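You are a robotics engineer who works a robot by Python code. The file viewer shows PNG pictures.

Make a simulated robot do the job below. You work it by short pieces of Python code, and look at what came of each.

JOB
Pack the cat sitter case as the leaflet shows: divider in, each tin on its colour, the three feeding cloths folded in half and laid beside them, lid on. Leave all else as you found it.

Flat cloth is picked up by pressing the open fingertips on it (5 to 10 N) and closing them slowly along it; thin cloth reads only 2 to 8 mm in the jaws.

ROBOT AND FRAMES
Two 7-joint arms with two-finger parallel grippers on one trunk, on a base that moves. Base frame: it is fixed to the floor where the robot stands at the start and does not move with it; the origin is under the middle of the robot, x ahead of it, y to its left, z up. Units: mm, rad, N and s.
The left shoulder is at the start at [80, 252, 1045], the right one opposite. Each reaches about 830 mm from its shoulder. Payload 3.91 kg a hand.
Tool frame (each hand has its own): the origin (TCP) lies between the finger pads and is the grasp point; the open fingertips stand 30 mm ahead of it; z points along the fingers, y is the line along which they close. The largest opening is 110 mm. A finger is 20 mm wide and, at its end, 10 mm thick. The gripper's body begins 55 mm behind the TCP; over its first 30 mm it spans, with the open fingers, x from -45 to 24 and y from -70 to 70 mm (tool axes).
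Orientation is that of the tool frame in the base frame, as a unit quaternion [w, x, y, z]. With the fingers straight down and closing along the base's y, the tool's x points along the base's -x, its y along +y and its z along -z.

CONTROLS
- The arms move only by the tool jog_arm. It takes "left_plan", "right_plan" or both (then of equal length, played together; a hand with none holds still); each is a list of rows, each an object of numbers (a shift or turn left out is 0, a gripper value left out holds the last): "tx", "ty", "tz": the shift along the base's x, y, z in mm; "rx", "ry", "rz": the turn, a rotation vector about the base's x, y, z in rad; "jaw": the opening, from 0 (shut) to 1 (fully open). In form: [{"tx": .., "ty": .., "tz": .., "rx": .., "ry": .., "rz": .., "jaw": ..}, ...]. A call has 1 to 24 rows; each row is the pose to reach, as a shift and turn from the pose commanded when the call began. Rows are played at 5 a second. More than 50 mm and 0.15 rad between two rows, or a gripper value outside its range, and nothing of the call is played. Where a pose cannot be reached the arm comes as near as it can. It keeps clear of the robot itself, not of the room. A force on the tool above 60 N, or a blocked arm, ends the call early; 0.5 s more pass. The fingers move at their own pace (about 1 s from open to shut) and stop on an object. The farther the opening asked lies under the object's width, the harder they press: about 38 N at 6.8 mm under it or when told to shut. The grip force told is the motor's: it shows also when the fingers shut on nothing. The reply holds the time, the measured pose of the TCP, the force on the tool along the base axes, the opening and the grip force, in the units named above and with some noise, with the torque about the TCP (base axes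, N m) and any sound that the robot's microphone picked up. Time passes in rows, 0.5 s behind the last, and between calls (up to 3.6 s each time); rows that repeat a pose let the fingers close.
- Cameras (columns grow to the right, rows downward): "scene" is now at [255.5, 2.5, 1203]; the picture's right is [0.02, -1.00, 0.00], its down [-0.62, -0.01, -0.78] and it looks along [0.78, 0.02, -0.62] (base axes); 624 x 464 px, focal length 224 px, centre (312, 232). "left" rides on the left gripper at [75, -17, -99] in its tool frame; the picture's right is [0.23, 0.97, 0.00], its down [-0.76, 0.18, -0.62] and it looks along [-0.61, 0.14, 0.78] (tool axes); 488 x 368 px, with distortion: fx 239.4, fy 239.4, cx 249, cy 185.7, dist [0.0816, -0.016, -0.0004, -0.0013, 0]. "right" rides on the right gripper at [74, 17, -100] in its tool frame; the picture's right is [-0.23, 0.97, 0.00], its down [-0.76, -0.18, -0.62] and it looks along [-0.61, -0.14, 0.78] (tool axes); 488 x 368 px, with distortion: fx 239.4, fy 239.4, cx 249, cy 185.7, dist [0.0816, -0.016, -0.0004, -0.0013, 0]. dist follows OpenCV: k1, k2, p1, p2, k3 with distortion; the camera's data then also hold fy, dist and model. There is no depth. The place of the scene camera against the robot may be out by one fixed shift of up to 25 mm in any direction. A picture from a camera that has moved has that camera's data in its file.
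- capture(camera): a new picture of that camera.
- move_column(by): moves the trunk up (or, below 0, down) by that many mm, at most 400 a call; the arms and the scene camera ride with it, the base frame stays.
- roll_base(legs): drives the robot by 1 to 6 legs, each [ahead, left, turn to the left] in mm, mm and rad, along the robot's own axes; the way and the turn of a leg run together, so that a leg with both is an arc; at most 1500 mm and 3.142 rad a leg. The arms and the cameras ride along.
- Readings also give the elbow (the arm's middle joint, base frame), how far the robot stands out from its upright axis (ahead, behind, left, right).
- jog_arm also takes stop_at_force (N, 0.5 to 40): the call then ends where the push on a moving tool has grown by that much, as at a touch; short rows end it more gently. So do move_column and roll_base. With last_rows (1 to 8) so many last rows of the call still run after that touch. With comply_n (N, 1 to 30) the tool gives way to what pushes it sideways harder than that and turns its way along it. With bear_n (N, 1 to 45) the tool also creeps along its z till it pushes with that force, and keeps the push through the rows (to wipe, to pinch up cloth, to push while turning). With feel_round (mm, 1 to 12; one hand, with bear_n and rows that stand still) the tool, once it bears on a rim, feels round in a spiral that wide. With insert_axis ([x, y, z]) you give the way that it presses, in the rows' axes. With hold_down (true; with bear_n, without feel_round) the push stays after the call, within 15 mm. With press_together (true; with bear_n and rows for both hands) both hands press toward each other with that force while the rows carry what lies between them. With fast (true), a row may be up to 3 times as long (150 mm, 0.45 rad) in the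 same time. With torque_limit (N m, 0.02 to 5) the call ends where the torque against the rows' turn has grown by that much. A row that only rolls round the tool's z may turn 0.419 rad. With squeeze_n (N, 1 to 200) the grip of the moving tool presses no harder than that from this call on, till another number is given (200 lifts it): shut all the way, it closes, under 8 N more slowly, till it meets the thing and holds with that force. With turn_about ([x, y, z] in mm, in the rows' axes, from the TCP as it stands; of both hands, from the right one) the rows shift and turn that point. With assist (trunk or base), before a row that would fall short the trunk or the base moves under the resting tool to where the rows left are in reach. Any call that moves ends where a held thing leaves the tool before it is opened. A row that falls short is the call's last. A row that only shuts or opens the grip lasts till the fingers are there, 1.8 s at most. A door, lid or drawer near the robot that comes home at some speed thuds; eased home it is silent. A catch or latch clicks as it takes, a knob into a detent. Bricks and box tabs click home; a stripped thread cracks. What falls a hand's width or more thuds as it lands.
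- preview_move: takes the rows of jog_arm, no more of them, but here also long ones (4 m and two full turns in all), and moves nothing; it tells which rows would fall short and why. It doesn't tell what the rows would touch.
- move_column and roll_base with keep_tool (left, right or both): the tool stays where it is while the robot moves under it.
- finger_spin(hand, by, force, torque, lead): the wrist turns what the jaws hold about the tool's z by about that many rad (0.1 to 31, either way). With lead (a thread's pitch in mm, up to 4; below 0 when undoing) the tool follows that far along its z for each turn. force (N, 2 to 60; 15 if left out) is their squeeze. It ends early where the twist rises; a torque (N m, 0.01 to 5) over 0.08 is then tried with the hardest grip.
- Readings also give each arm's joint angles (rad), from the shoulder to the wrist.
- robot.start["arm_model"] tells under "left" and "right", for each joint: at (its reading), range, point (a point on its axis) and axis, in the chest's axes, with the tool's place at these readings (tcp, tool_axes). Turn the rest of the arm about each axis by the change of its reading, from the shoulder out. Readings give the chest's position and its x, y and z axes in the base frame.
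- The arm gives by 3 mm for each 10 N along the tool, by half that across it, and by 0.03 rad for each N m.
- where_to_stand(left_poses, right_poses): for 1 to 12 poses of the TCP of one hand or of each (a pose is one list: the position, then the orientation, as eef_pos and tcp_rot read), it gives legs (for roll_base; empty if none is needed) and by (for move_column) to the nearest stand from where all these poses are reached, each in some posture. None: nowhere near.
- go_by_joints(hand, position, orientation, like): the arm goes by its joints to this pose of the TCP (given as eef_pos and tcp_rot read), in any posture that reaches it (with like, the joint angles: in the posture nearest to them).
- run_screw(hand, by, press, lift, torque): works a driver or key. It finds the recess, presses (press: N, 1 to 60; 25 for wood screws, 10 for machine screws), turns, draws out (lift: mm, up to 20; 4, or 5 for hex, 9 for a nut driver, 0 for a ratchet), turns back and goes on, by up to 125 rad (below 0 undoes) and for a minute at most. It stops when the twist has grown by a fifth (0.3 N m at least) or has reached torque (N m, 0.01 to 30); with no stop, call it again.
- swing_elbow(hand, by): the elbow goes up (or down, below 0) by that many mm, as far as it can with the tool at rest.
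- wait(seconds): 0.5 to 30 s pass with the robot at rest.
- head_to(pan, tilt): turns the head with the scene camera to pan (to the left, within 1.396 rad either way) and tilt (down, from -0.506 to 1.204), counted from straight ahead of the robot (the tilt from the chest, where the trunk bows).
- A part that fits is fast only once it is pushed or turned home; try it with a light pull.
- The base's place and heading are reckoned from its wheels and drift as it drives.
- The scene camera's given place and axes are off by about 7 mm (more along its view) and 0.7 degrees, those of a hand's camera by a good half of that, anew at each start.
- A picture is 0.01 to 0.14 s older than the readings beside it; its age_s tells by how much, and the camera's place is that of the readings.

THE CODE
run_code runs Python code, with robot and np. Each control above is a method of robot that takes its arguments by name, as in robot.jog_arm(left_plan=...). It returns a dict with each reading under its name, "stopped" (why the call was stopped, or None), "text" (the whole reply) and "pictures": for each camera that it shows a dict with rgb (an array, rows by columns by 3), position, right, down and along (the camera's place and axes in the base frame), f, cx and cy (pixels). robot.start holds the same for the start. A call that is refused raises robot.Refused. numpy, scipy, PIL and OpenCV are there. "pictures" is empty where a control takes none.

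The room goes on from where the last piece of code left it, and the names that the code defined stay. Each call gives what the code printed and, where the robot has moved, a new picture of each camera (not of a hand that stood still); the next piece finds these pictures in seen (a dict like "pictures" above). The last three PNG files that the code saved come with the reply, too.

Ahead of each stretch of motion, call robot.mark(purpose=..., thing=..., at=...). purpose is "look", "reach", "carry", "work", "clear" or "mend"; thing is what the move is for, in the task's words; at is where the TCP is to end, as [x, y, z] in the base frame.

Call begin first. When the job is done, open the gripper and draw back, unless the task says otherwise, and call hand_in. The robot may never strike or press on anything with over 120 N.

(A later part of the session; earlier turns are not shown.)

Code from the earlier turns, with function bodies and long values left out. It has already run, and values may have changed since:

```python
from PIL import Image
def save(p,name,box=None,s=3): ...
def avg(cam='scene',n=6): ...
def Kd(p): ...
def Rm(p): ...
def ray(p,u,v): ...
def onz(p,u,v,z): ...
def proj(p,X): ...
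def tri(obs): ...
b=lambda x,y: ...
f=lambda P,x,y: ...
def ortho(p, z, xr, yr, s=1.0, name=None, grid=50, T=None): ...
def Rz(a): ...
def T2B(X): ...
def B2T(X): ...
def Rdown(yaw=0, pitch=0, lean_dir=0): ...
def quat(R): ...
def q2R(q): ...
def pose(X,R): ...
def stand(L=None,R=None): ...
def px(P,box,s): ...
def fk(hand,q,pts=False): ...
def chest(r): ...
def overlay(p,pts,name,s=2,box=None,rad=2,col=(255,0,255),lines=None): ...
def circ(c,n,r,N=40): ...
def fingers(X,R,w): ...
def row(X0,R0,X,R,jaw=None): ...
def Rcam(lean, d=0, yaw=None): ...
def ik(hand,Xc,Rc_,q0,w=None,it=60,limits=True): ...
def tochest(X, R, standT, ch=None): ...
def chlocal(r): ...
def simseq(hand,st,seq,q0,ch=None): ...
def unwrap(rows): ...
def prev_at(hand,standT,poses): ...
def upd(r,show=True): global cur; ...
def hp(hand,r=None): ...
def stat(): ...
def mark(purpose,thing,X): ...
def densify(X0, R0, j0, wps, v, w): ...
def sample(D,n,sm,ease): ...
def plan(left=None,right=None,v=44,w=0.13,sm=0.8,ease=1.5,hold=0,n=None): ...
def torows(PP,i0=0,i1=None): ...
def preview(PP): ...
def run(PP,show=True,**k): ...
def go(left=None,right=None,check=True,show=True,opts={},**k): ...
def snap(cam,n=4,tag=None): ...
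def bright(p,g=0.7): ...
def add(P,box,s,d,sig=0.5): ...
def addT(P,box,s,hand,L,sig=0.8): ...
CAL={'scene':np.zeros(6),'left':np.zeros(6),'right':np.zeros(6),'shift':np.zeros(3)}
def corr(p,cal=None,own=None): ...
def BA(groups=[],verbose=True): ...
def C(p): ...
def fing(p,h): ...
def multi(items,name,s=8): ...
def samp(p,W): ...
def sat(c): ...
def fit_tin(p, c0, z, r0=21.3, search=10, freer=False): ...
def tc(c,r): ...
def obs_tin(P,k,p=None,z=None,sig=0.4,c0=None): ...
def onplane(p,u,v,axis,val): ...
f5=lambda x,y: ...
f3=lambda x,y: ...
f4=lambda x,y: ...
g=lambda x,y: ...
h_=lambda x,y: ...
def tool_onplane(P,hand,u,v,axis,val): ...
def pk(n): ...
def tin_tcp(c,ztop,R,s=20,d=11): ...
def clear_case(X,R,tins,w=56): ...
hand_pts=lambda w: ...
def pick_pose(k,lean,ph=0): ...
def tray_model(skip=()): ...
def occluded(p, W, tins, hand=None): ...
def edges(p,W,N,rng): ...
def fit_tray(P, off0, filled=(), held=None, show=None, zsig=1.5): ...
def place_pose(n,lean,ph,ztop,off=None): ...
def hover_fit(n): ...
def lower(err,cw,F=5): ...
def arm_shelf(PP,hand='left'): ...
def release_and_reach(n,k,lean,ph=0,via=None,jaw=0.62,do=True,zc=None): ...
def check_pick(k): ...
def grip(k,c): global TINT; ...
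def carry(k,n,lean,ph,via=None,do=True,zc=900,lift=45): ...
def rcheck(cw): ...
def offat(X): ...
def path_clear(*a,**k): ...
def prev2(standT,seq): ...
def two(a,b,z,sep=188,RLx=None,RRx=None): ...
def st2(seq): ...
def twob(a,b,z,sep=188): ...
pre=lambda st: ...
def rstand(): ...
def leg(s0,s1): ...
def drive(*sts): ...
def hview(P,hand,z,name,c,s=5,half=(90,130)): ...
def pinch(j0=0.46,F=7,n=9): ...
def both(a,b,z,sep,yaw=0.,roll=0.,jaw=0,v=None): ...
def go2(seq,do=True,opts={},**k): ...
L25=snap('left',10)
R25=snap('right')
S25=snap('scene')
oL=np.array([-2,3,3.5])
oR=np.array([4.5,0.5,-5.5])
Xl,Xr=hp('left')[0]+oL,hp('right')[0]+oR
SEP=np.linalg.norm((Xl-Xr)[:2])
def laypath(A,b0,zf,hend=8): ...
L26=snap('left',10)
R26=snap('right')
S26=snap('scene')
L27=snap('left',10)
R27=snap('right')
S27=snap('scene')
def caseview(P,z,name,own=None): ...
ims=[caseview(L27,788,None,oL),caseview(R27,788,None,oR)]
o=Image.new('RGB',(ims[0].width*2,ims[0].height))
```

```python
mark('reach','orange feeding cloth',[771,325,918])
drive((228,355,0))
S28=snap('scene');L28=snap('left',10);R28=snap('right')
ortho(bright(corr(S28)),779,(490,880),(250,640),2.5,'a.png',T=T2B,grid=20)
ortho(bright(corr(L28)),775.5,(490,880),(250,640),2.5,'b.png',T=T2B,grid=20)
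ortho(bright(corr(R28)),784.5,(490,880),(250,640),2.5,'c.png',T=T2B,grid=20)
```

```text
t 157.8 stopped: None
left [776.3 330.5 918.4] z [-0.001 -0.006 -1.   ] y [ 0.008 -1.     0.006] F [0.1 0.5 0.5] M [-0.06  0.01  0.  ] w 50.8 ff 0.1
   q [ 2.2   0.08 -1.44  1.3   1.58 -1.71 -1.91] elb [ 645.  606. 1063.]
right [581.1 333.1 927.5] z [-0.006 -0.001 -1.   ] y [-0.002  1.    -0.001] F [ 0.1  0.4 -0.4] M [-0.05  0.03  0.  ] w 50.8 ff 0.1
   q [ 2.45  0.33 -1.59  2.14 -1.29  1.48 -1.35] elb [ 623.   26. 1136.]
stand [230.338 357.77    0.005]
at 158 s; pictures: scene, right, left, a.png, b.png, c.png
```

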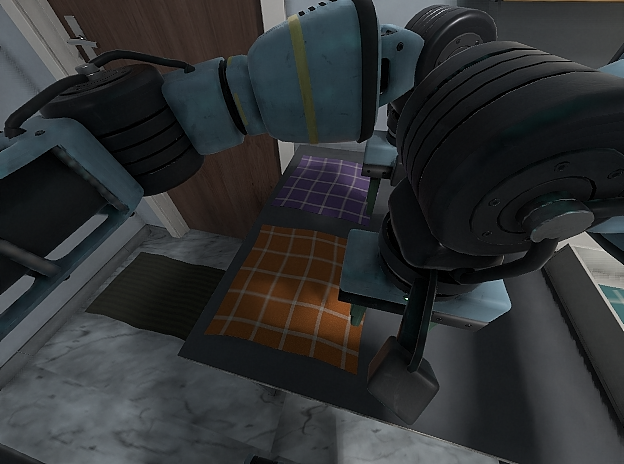

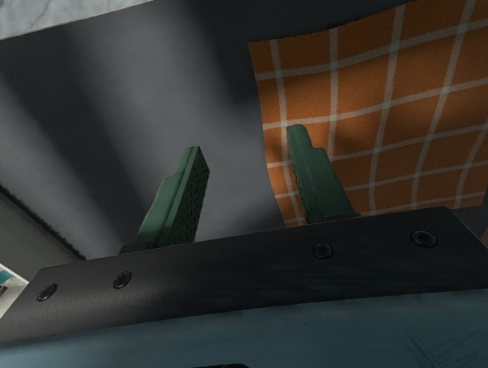

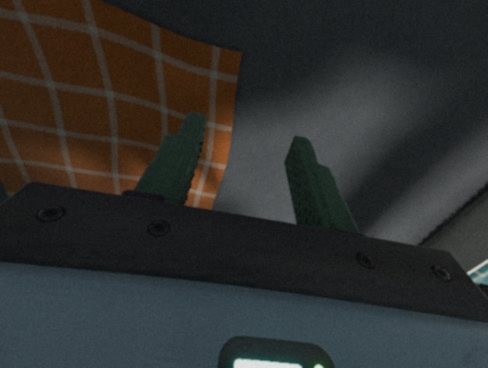

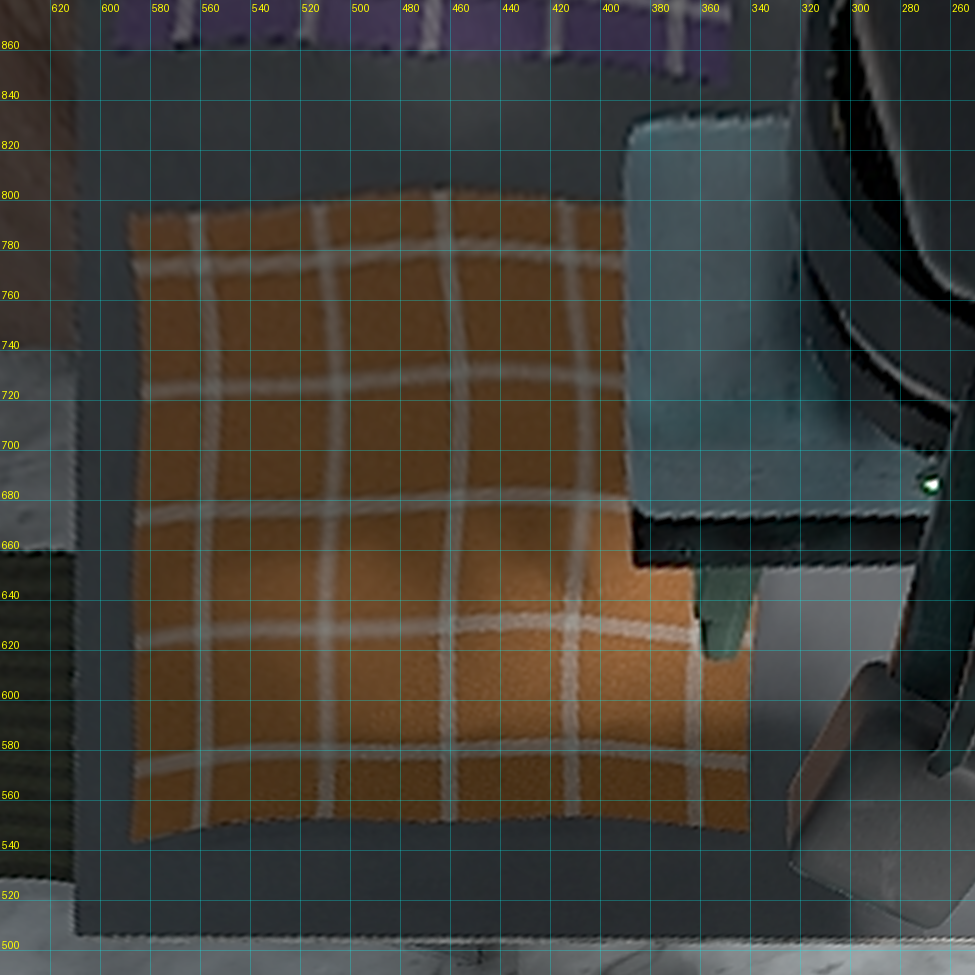

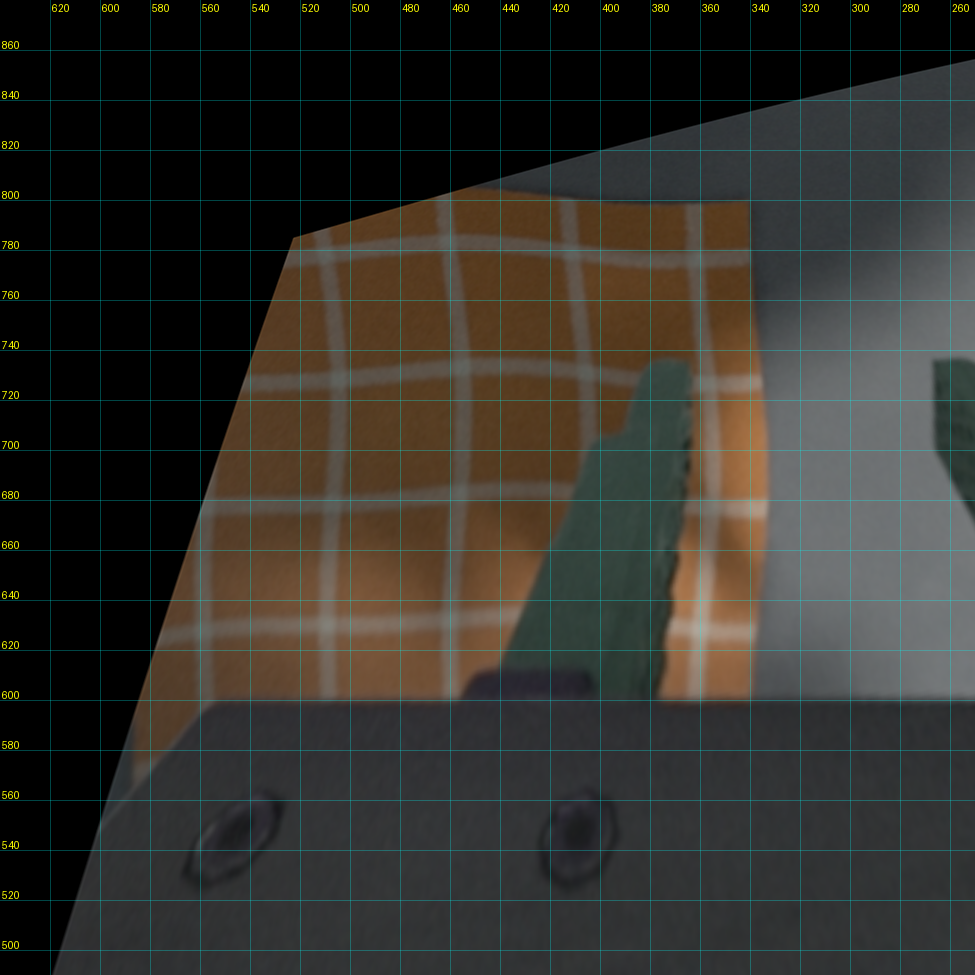

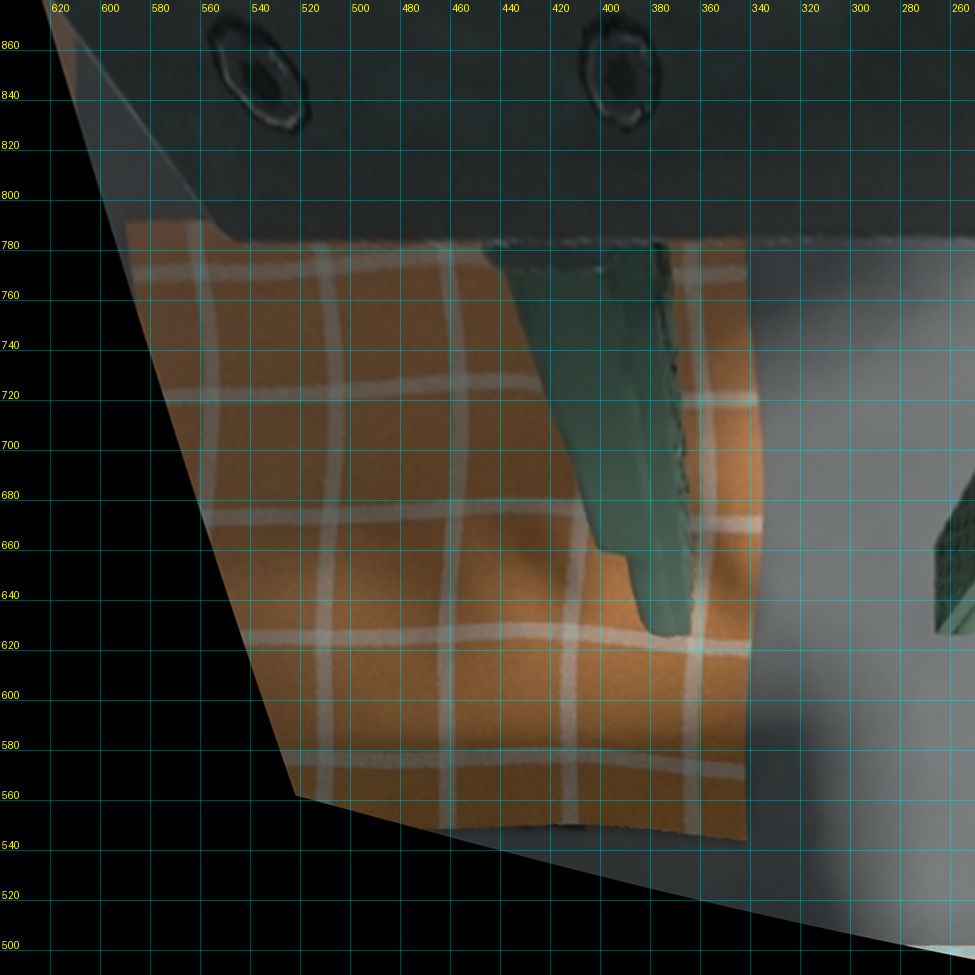

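```python
pl=np.array([781,464.0,809.5]);pr_=np.array([572,464.5,819])
mark('reach','orange feeding cloth',pl)
go(left=[(pl+[0,-12,55],Rcam(0),0.44),(pl+[0,0,22],None,0.44,25),(pl,None,0.44,12)],right=[(pr_+[0,-12,55],Rdown(0),0.44),(pr_+[0,0,22],None,0.44,25),(pr_,None,0.44,12)])
L29=snap('left',10);R29=snap('right')
hview(L29,'left',775.5,'a.png',(770,464),s=4,half=(70,135));hview(R29,'right',784.5,'b.png',(590,464),s=4,half=(70,135))
```

```text
t 159.9 stopped: None
left [781.2 462.7 809.2] z [-0.002  0.002 -1.   ] y [-0.005 -1.    -0.002] F [0.1 0.3 0.7] M [-0.04  0.01  0.  ] w 47.5 ff 0.0
   q [ 2.03  0.45 -1.52  1.57  1.46 -1.57 -2.02] elb [ 622.  727. 1003.]
right [571.9 463.1 818.9] z [-0.006  0.003 -1.   ] y [0.002 1.    0.003] F [0.5 0.2 0. ] M [-0.03  0.07  0.  ] w 47.9 ff 0.1
   q [ 2.27 -0.1  -1.76  1.81 -1.5   1.34 -1.25] elb [ 639.  168. 1075.]
left joints allow a turn about the tool's z of: [0.873, -5.061]
right joints allow a turn about the tool's z of: [4.189, -1.745]
at 160 s; pictures: scene, right, left, a.png, b.png
```

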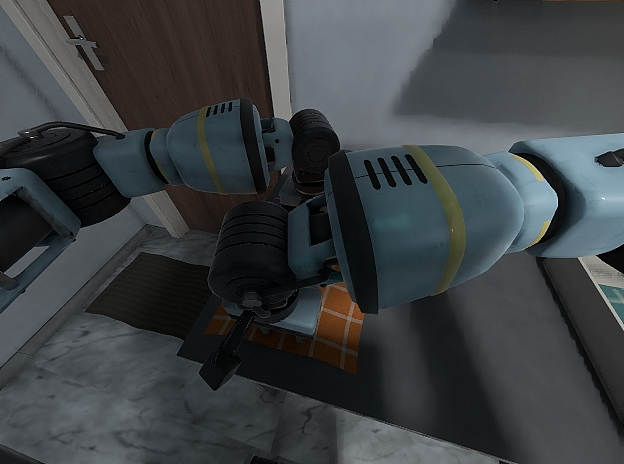

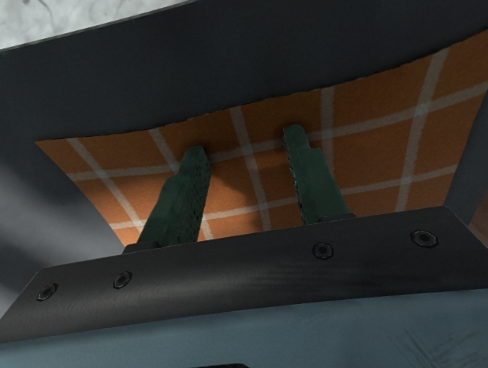

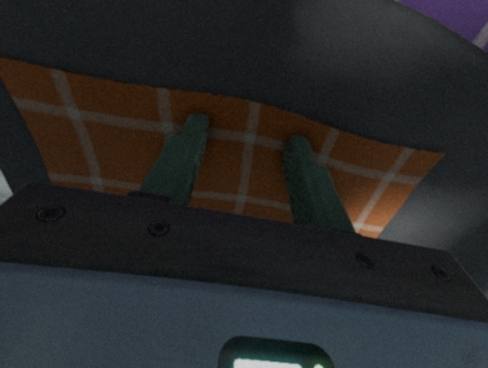

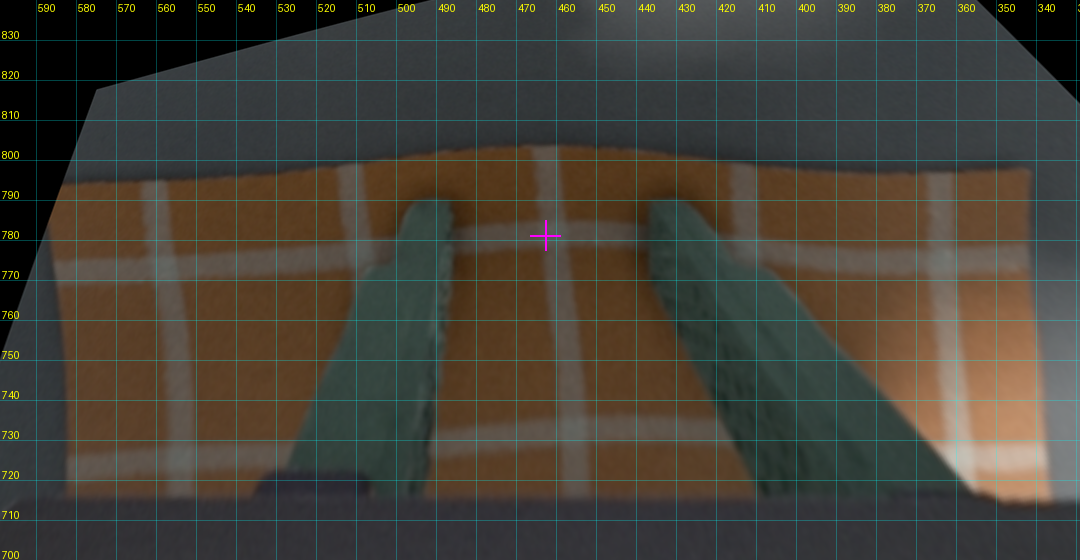

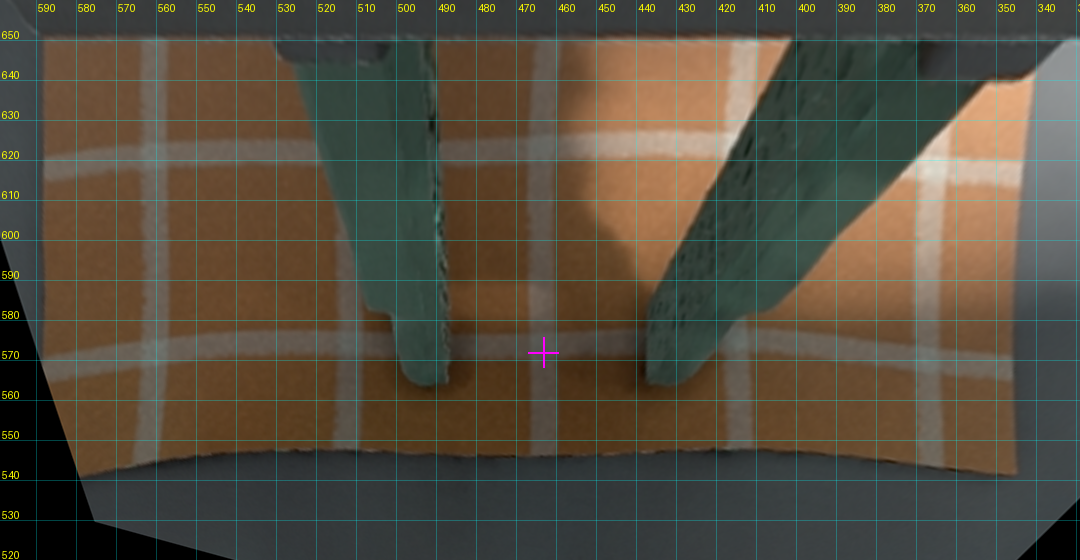

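```python
go(left=[([781,464.6,808.5],Rcam(0),0.44)],right=[([571.5,467.5,818],Rdown(0),0.44)],n=2,ease=0.5,show=False)
mark('work','orange feeding cloth',[781,464.6,806])
pinch(0.44,7,8)
L30=snap('left',10);R30=snap('right')
save(bright(L30,0.55),'a.png',(0,0,488,270),3);save(bright(R30,0.6),'b.png',(0,0,488,270),3)
```

```text
t 164.3 stopped: None
left [781.5 464.6 806.5] z [ 0.004  0.001 -1.   ] y [ 0.008 -1.    -0.001] F [-1.2  1.7  8.7] M [ 0.01 -0.01  0.03] w 2.2 ff 37.6
   q [ 2.02  0.45 -1.52  1.58  1.45 -1.57 -2.01] elb [ 622.  728. 1001.]
right [571.8 466.9 816. ] z [ 0.012 -0.004 -1.   ] y [-0.004  1.    -0.004] F [ 1.  -3.1  6.2] M [-0.12 -0.04 -0.03] w 2.5 ff 39.2
   q [ 2.27 -0.12 -1.77  1.79 -1.51  1.35 -1.25] elb [ 638.  175. 1074.]
left joints allow a turn about the tool's z of: [0.873, -5.061]
right joints allow a turn about the tool's z of: [4.189, -1.745]
at 164 s; pictures: scene, right, left, a.png, b.png
```

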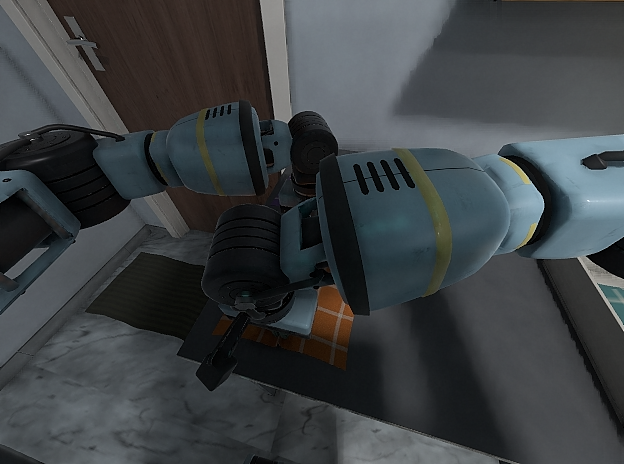

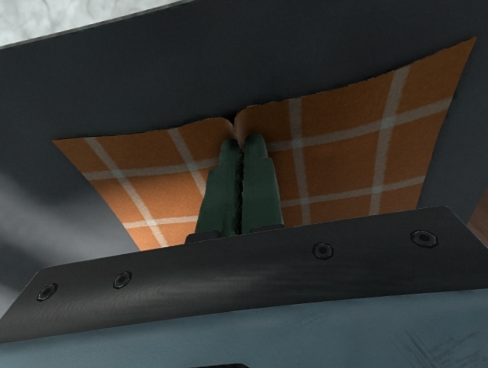

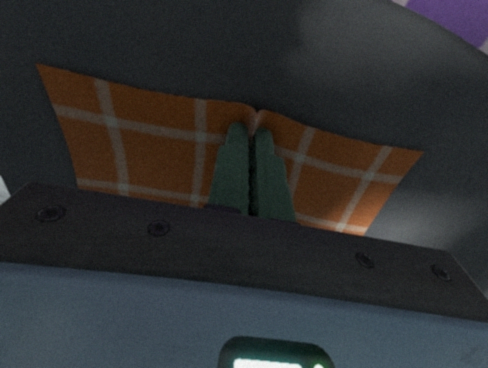

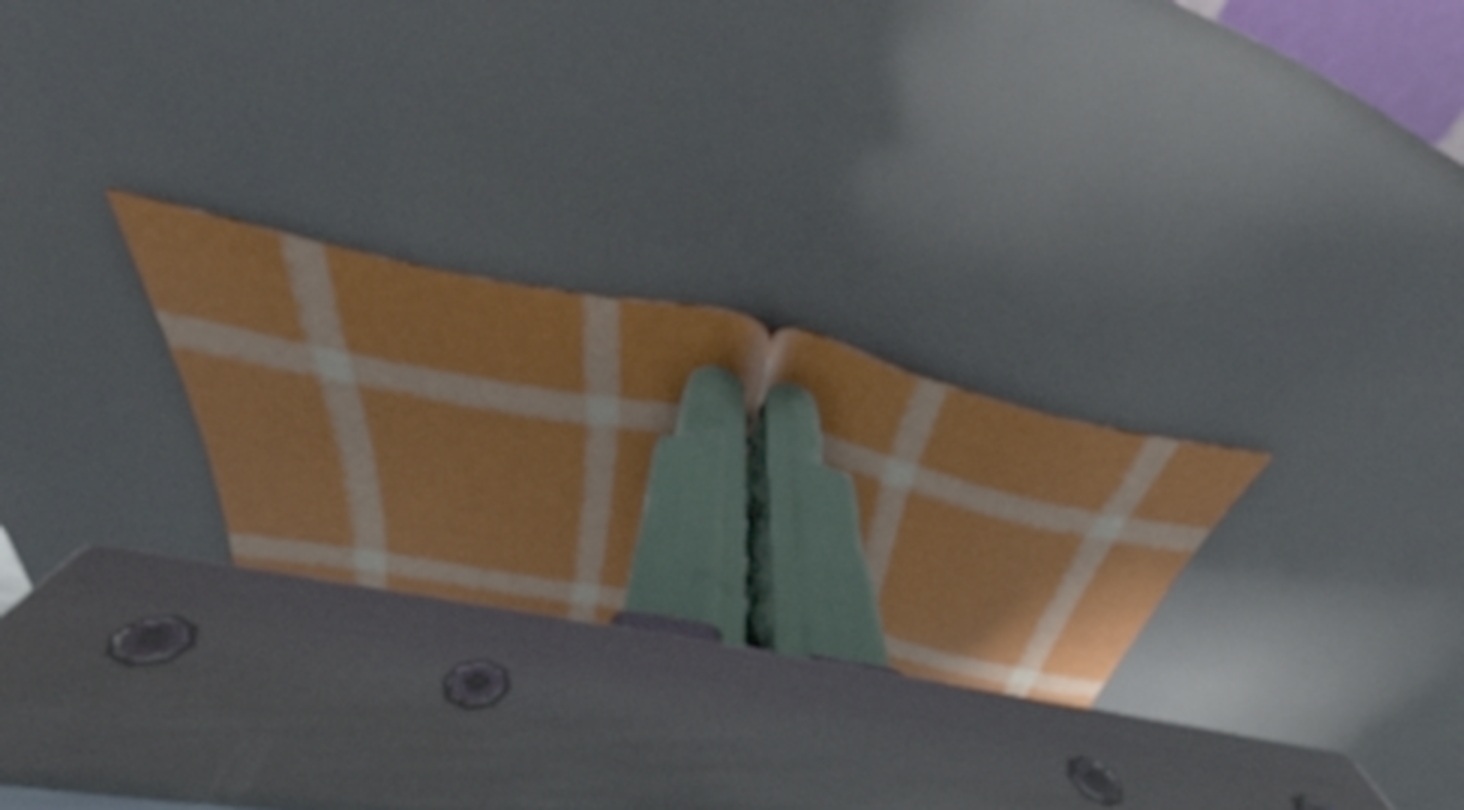

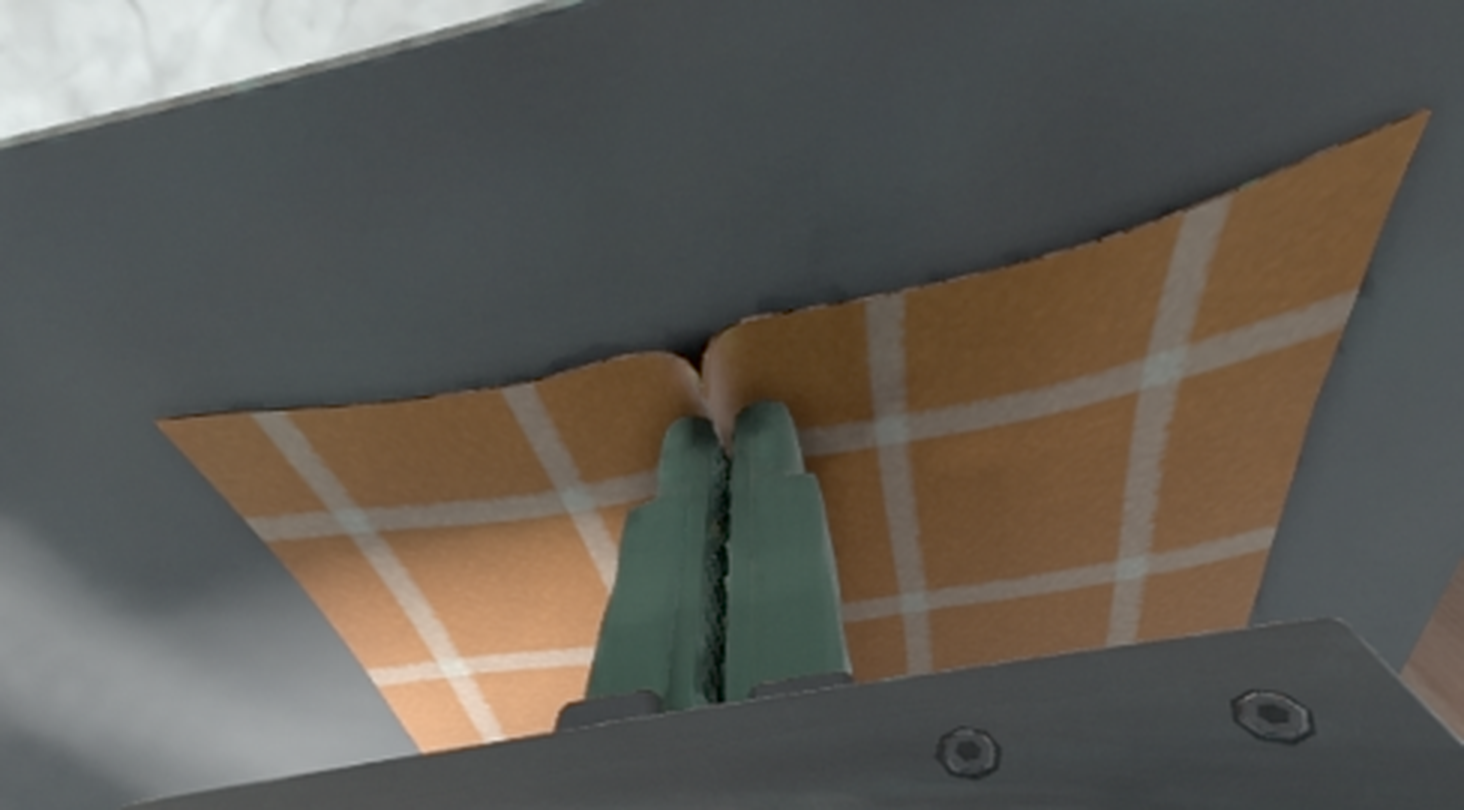

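```python
Xl,Xr=hp('left')[0]+oL,hp('right')[0]+oR;SEP=np.linalg.norm((Xl-Xr)[:2]);c=(Xl+Xr)/2;yw=np.arctan2(*(Xl-Xr)[[1,0]]);print(SEP,c,yw)
mark('work','orange feeding cloth',[781,400,980])
go2([both(c[0],c[1],835,SEP,yw,v=12),both(c[0],c[1],915,SEP,yw,v=22),both(678,403,984,SEP,0.005,v=22)],ease=2,opts=dict(show=False))
mark('carry','orange feeding cloth',[778,-38,980])
drive((228,-80,0))
L31=snap('left',10);R31=snap('right');S31=snap('scene')
def rimview(Lp,Rp,name):
    a=ortho(bright(corr(Lp),0.55),840.5-oL[2],(660,860),(-190,30),3.2,None,T=T2B,grid=10)
    b_=ortho(bright(corr(Rp),0.55),840.5-oR[2],(490,690),(-190,30),3.2,None,T=T2B,grid=10)
    o=Image.new('RGB',(a.width*2,a.height));o.paste(a,(0,0));o.paste(b_,(a.width,0));o.save(name)
rimview(L31,R31,'a.png')
save(bright(S31,0.6),'c.png',(160,200,480,464),4)
```

```text
203.19266278586912 [677.93394251 467.47190409 810.25      ] 0.001044707932248019
sep 203.2..203.2 n=12 every row is in reach
t 171.4 stopped: None
left [777.9 -39.2 976.7] z [ 0.003  0.004 -1.   ] y [ 0.004 -1.    -0.004] F [-0.1  0.1  0.7] M [-0.03 -0.    0.01] w 2.2 ff 38.0
   q [ 2.33  0.25 -1.44  1.4   1.71 -1.77 -1.97] elb [ 633.  225. 1103.]
right [568.8 -36.9 986. ] z [-0.008 -0.001 -1.   ] y [-0.002  1.    -0.001] F [ 0.3  0.  -0.4] M [-0.01  0.04  0.  ] w 2.2 ff 38.0
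   q [ 2.5   0.11 -1.46  1.92 -1.19  1.58 -1.31] elb [ 622. -340. 1160.]
stand [225.649 -79.788   0.003]
at 172 s; pictures: scene, right, left, a.png, c.png
```

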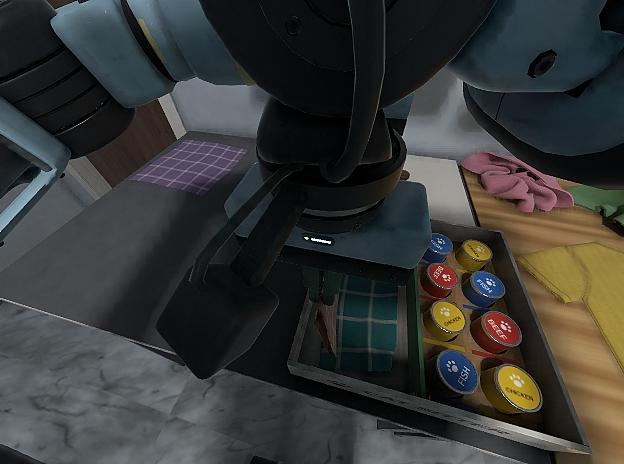

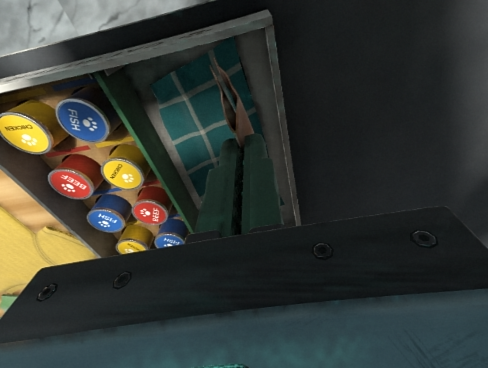

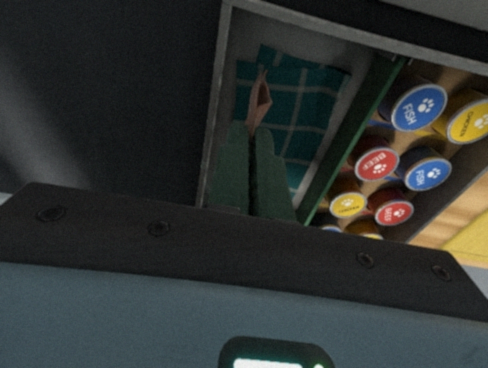

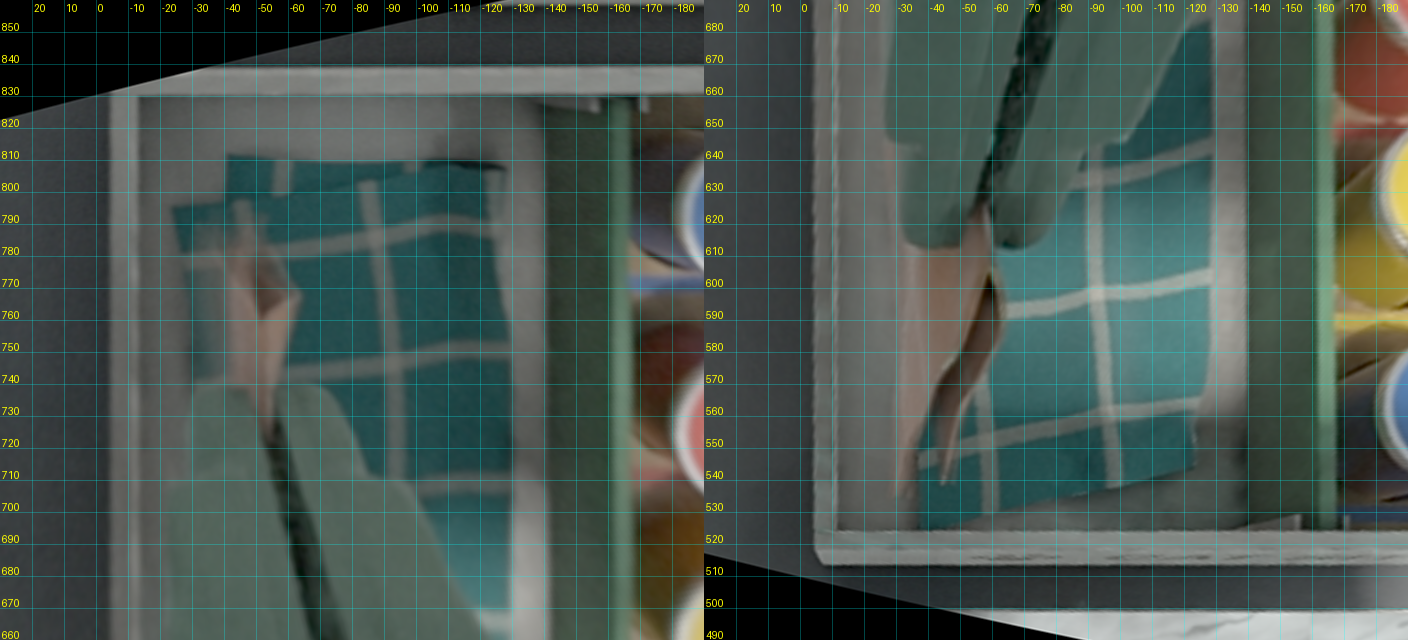

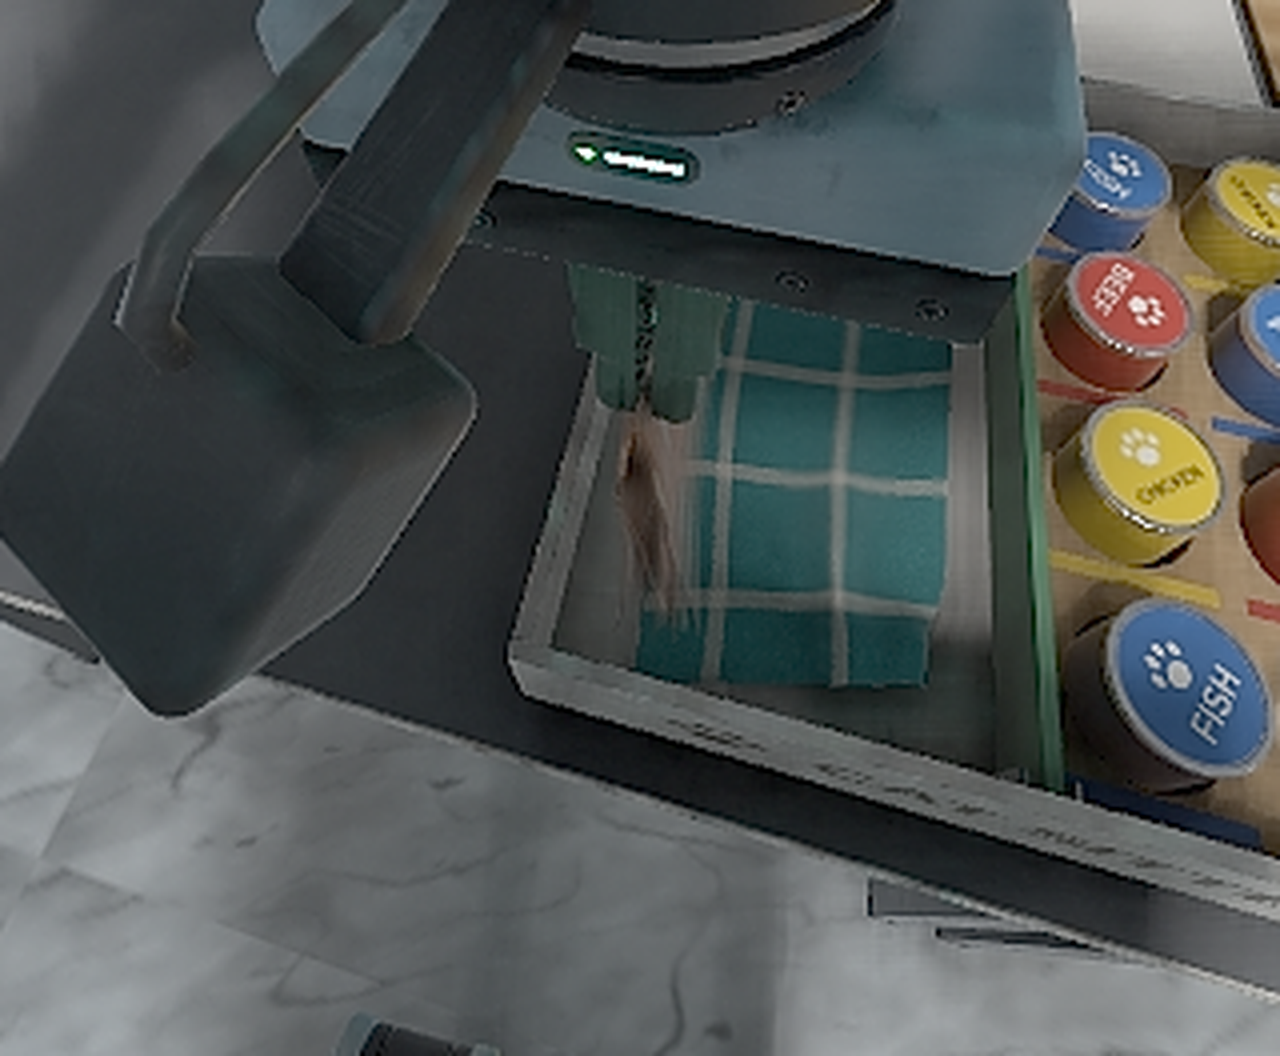

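```python
oL=np.array([-6.8,1,3.5]);oR=np.array([-0.3,-0.5,-5.5])
Xl,Xr=hp('left')[0]+oL,hp('right')[0]+oR;SEP=np.linalg.norm((Xl-Xr)[:2]);print(Xl,Xr,SEP)
def laypath2(A,b0,zf,pts): return [both(A,b0+db,zf+30+h,SEP,0,v=v) for db,h,v in pts]
pts=[(-5,124,20),(0,106,12),(-11,99,12),(-32,91,12),(-58,73,12),(-84,50,12),(-102,33,11),(-110,26,9)]
mark('work','orange feeding cloth',[783,-137,836])
go2(laypath2(675,-27,784.5,pts),ease=1.5,sm=0.6)
L32=snap('left',10);R32=snap('right');S32=snap('scene')
save(bright(L32,0.55),'a.png',(0,0,488,270),3);save(bright(R32,0.6),'b.png',(0,0,488,270),3)
save(bright(S32,0.6),'c.png',(240,200,560,464),4)
```

```text
[771.11824331 -38.24355645 980.2       ] [568.46144973 -37.40139974 980.5       ] 202.65854340066903
sep 202.7..202.7 n=17 every row is in reach
t 175.9 stopped: None
left [ 783.3 -137.3  837. ] z [ 0.002  0.002 -1.   ] y [-0.    -1.    -0.002] F [-1.2  0.4  0.5] M [-0.05  0.03  0.  ] w 2.2 ff 38.4
   q [ 2.11 -0.01 -1.55  1.18  1.52 -1.57 -1.95] elb [ 641.  136. 1029.]
right [ 574.6 -135.9  846.5] z [ 0.     0.002 -1.   ] y [0.005 1.    0.002] F [ 1.7  0.5 -0.2] M [-0.04  0.03  0.  ] w 2.5 ff 38.0
   q [ 2.3   0.41 -1.72  2.25 -1.53  1.41 -1.31] elb [ 625. -437. 1082.]
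left joints allow a turn about the tool's z of: [1.047, -4.887]
right joints allow a turn about the tool's z of: [4.538, -1.571]
at 176 s; pictures: scene, right, left, a.png, b.png, c.png
```

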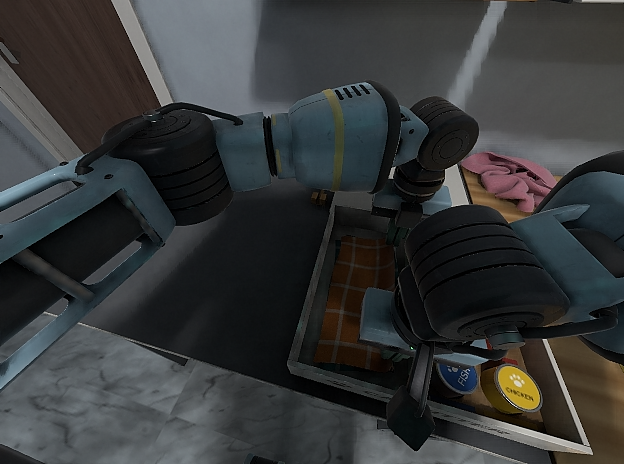

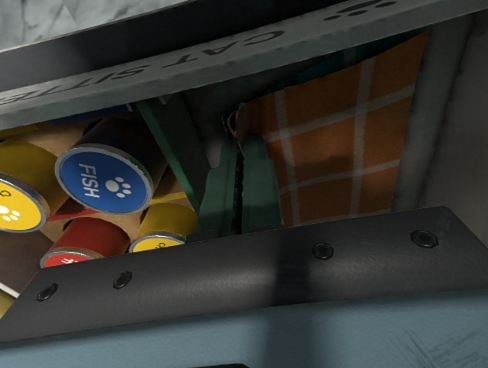

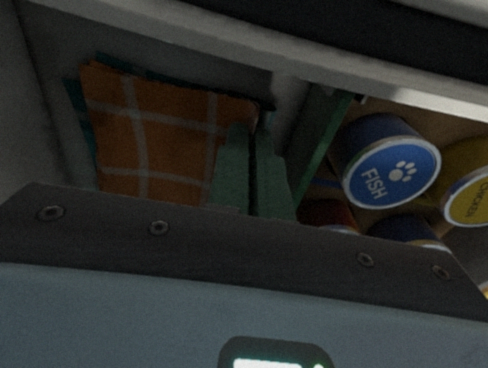

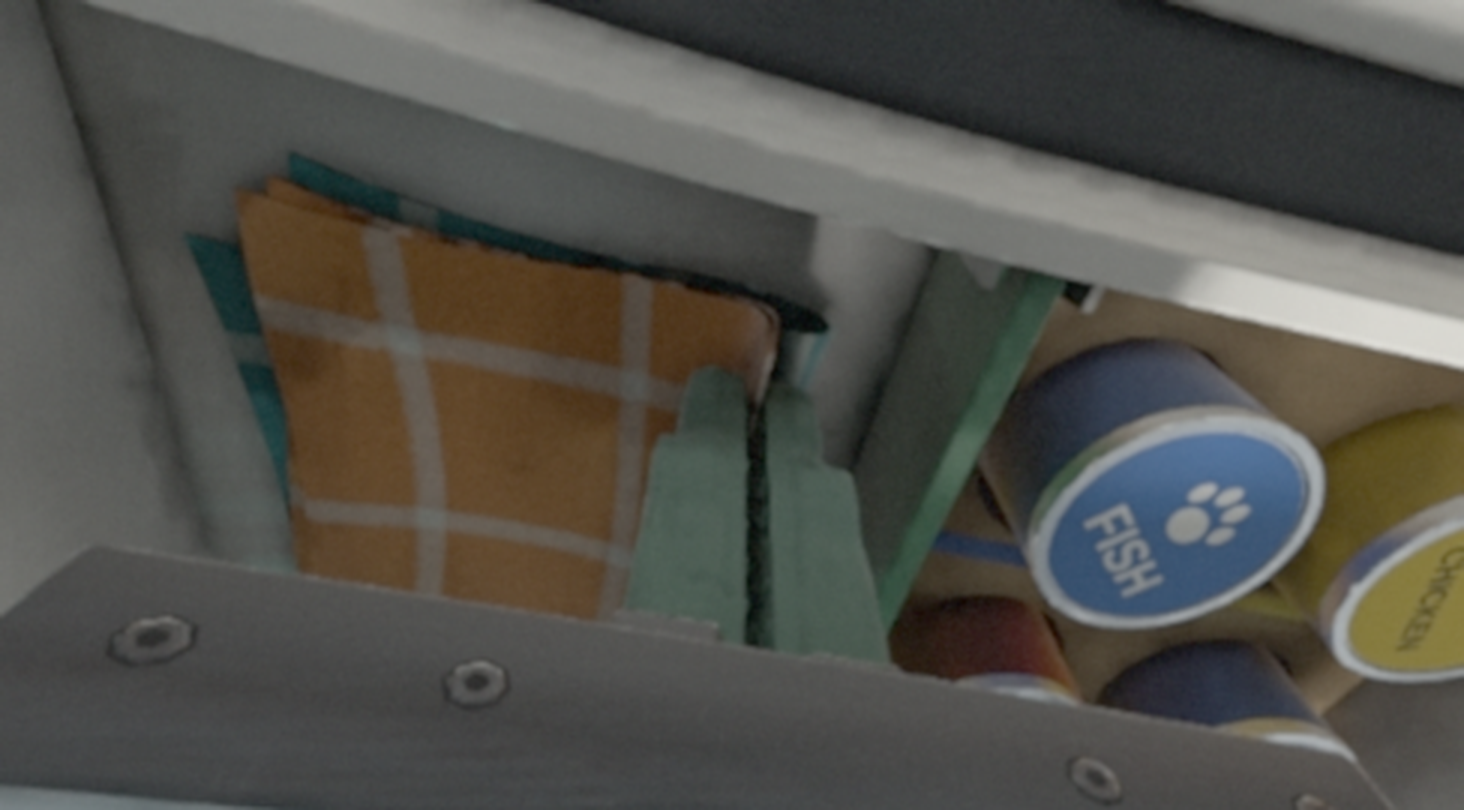

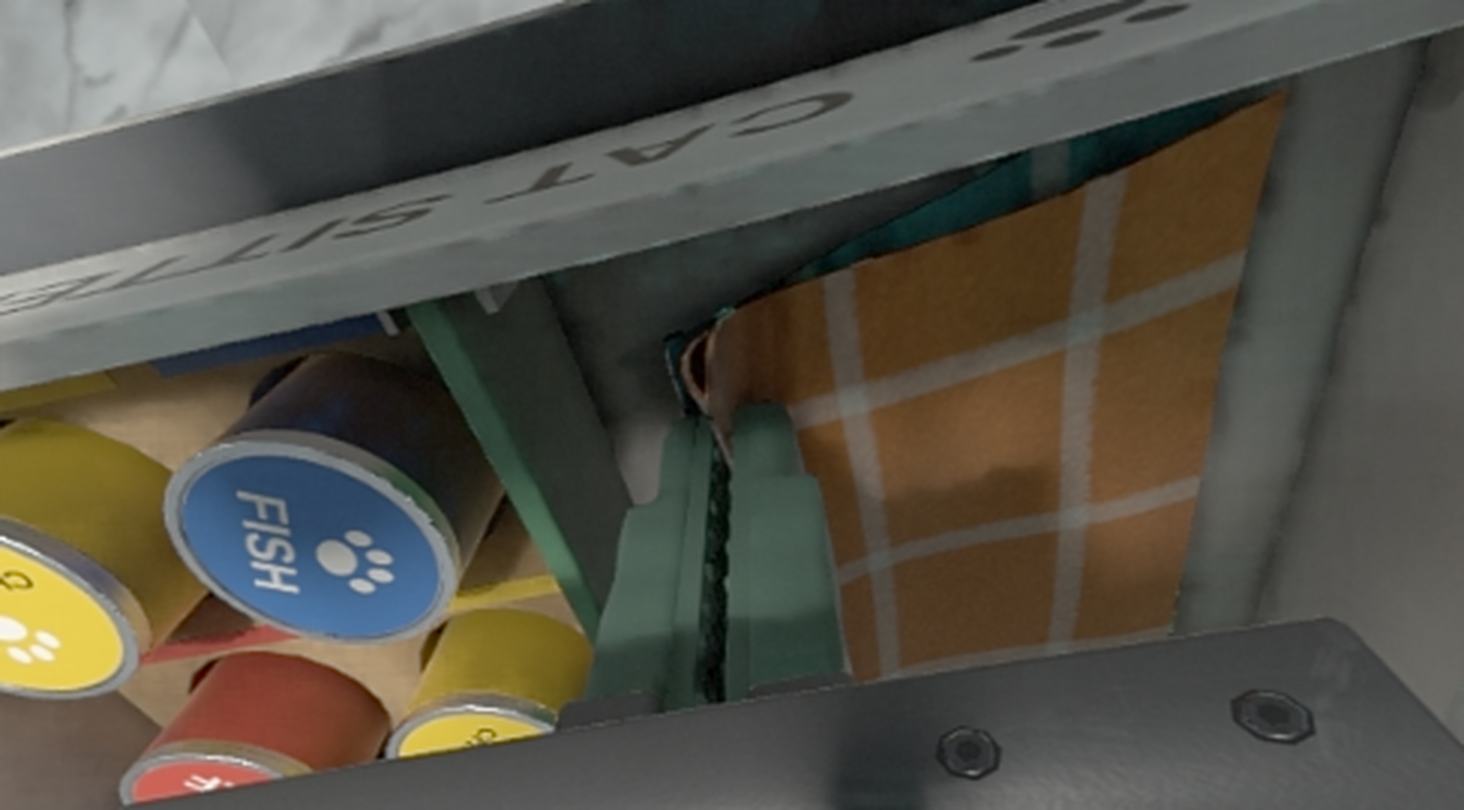

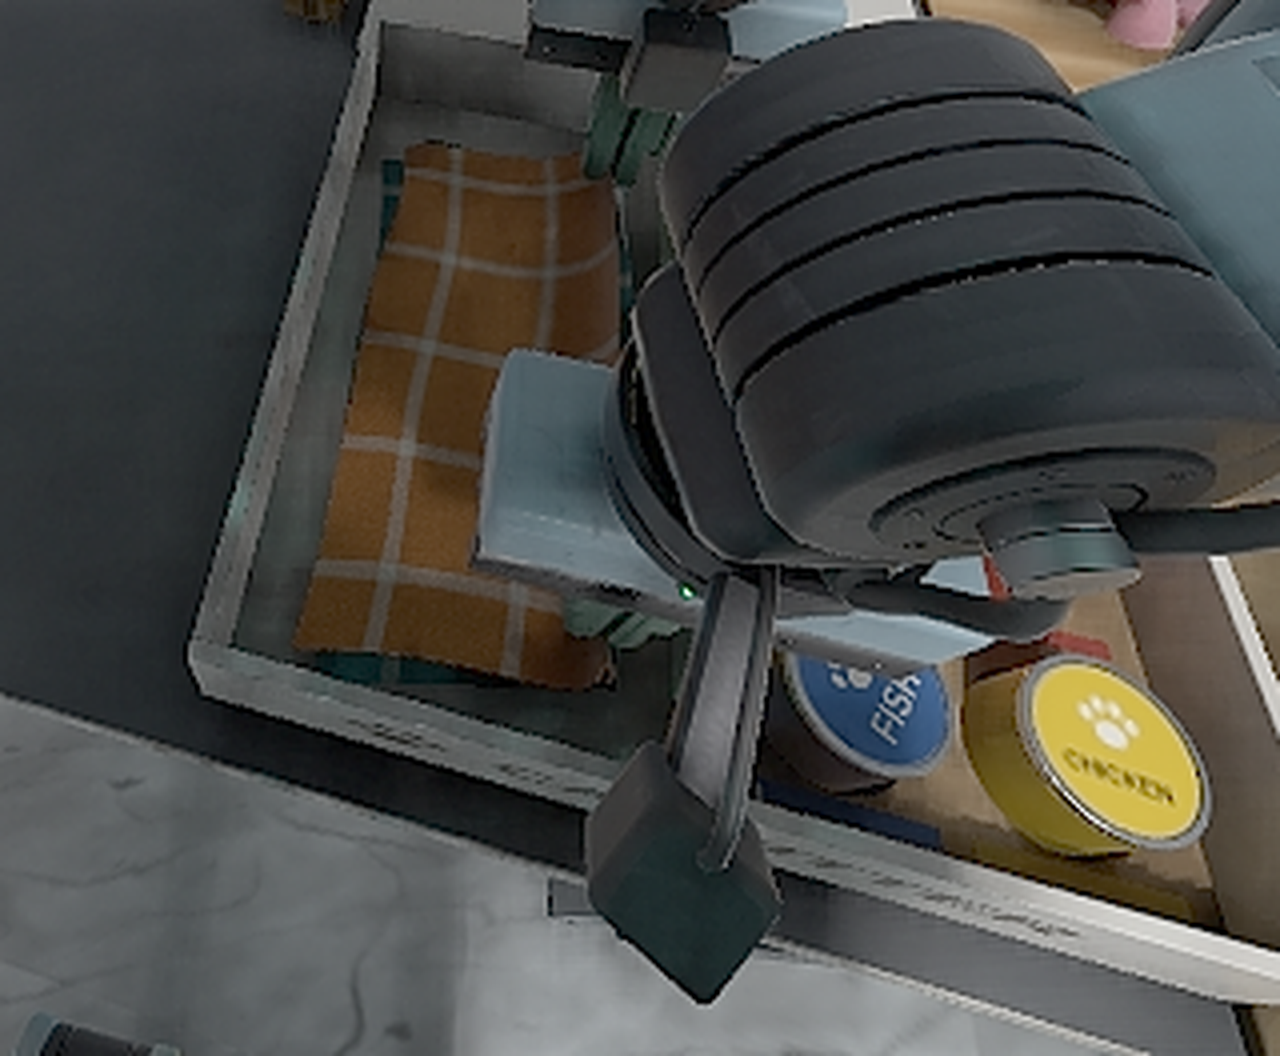

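```python
mark('clear','orange feeding cloth',[783,-110,920])
go2([both(675,-137,841,SEP,0,jaw=0.2,v=1),both(675,-138,843,SEP,0,jaw=0.2,v=1.5),both(675,-145,868,SEP,0,jaw=0.2,v=10),both(675,-147,885,SEP,0,jaw=0.25,v=20),both(675,-100,925,SEP,0,jaw=0.44,v=30)],ease=1,sm=0.4)
L33=snap('left',10);R33=snap('right');S33=snap('scene')
def twoview(Lp,Rp,z,name):
    ims=[caseview(Lp,z,None,oL),caseview(Rp,z,None,oR)]
    o=Image.new('RGB',(ims[0].width*2,ims[0].height));o.paste(ims[0],(0,0));o.paste(ims[1],(ims[0].width,0));o.save(name)
twoview(L33,R33,797,'a.png')
ortho(bright(corr(S28)),779,(800,1180),(280,640),2.5,'b.png',T=T2B,grid=20)
def tw(a,b,z,sep,yaw=0,ll=0,lr=0):
    d=Rz(yaw)@[sep/2,0,0];c=np.array([a,b,z],float)
    return ((c+d-[0,0,3.5],Rcam(ll,yaw)),(c-d+[0,0,5.5],Rdown(yaw,lr,yaw)))
for st in [(400,280,0),(420,280,0),(440,275,0),(420,275,0.06),(420,270,0.12),(440,265,0.1)]:
    print(st,prev2(st,[tw(st[0]+520,st[1]+60,920,205),tw(980,440,860,200,-0.06),tw(980,452,809,200,-0.06),tw(970,445,900,200,-0.06),tw(st[0]+450,st[1]+60,975,200,st[2])])[:300])
```

```text
sep 202.5..202.7 n=9 every row is in reach
t 178.3 stopped: None
left [ 782.8 -100.8  921.5] z [-0.005 -0.003 -1.   ] y [ 0.002 -1.     0.003] F [0.  0.1 0.6] M [-0.02 -0.    0.  ] w 49.0 ff 0.1
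   q [ 2.25  0.09 -1.48  1.27  1.64 -1.69 -1.95] elb [ 642.  171. 1074.]
right [572.8 -98.9 929.8] z [-0.001 -0.004 -1.   ] y [-0.008  1.    -0.004] F [ 0.1  0.1 -0.3] M [-0.01  0.02  0.  ] w 48.2 ff 0.1
   q [ 2.45  0.3  -1.57  2.14 -1.29  1.49 -1.32] elb [ 623. -403. 1136.]
left joints allow a turn about the tool's z of: [1.047, -4.887]
right joints allow a turn about the tool's z of: [4.538, -1.745]
(400, 280, 0) right hand would fall short: row 2, 3, 4 (row 2: the arm would meet the robot's body; short by 21.0 mm and 0.017 rad; another posture of the arm reaches the last pose; with assist the robot looks for a place from which the rows are in reach)
(420, 280, 0) right hand would fall short: row 2, 3, 4 (row 2: the arm would meet the robot's body; short by 20.0 mm and 0.017 rad; another posture of the arm reaches the last pose; with assist the robot looks for a place from which the rows are in reach)
(440, 275, 0) right hand would fall short: row 2, 3, 4 (row 2: the arm would meet the robot's body; short by 20.0 mm and 0.017 rad; another posture of the arm reaches the last pose; with assist the robot looks for a place from which the rows are in reach)
(420, 275, 0.06) every row is in reach
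(420, 270, 0.12) every row is in reach
(440, 265, 0.1) every row is in reach
at 178 s; pictures: scene, right, left, a.png, b.png
```

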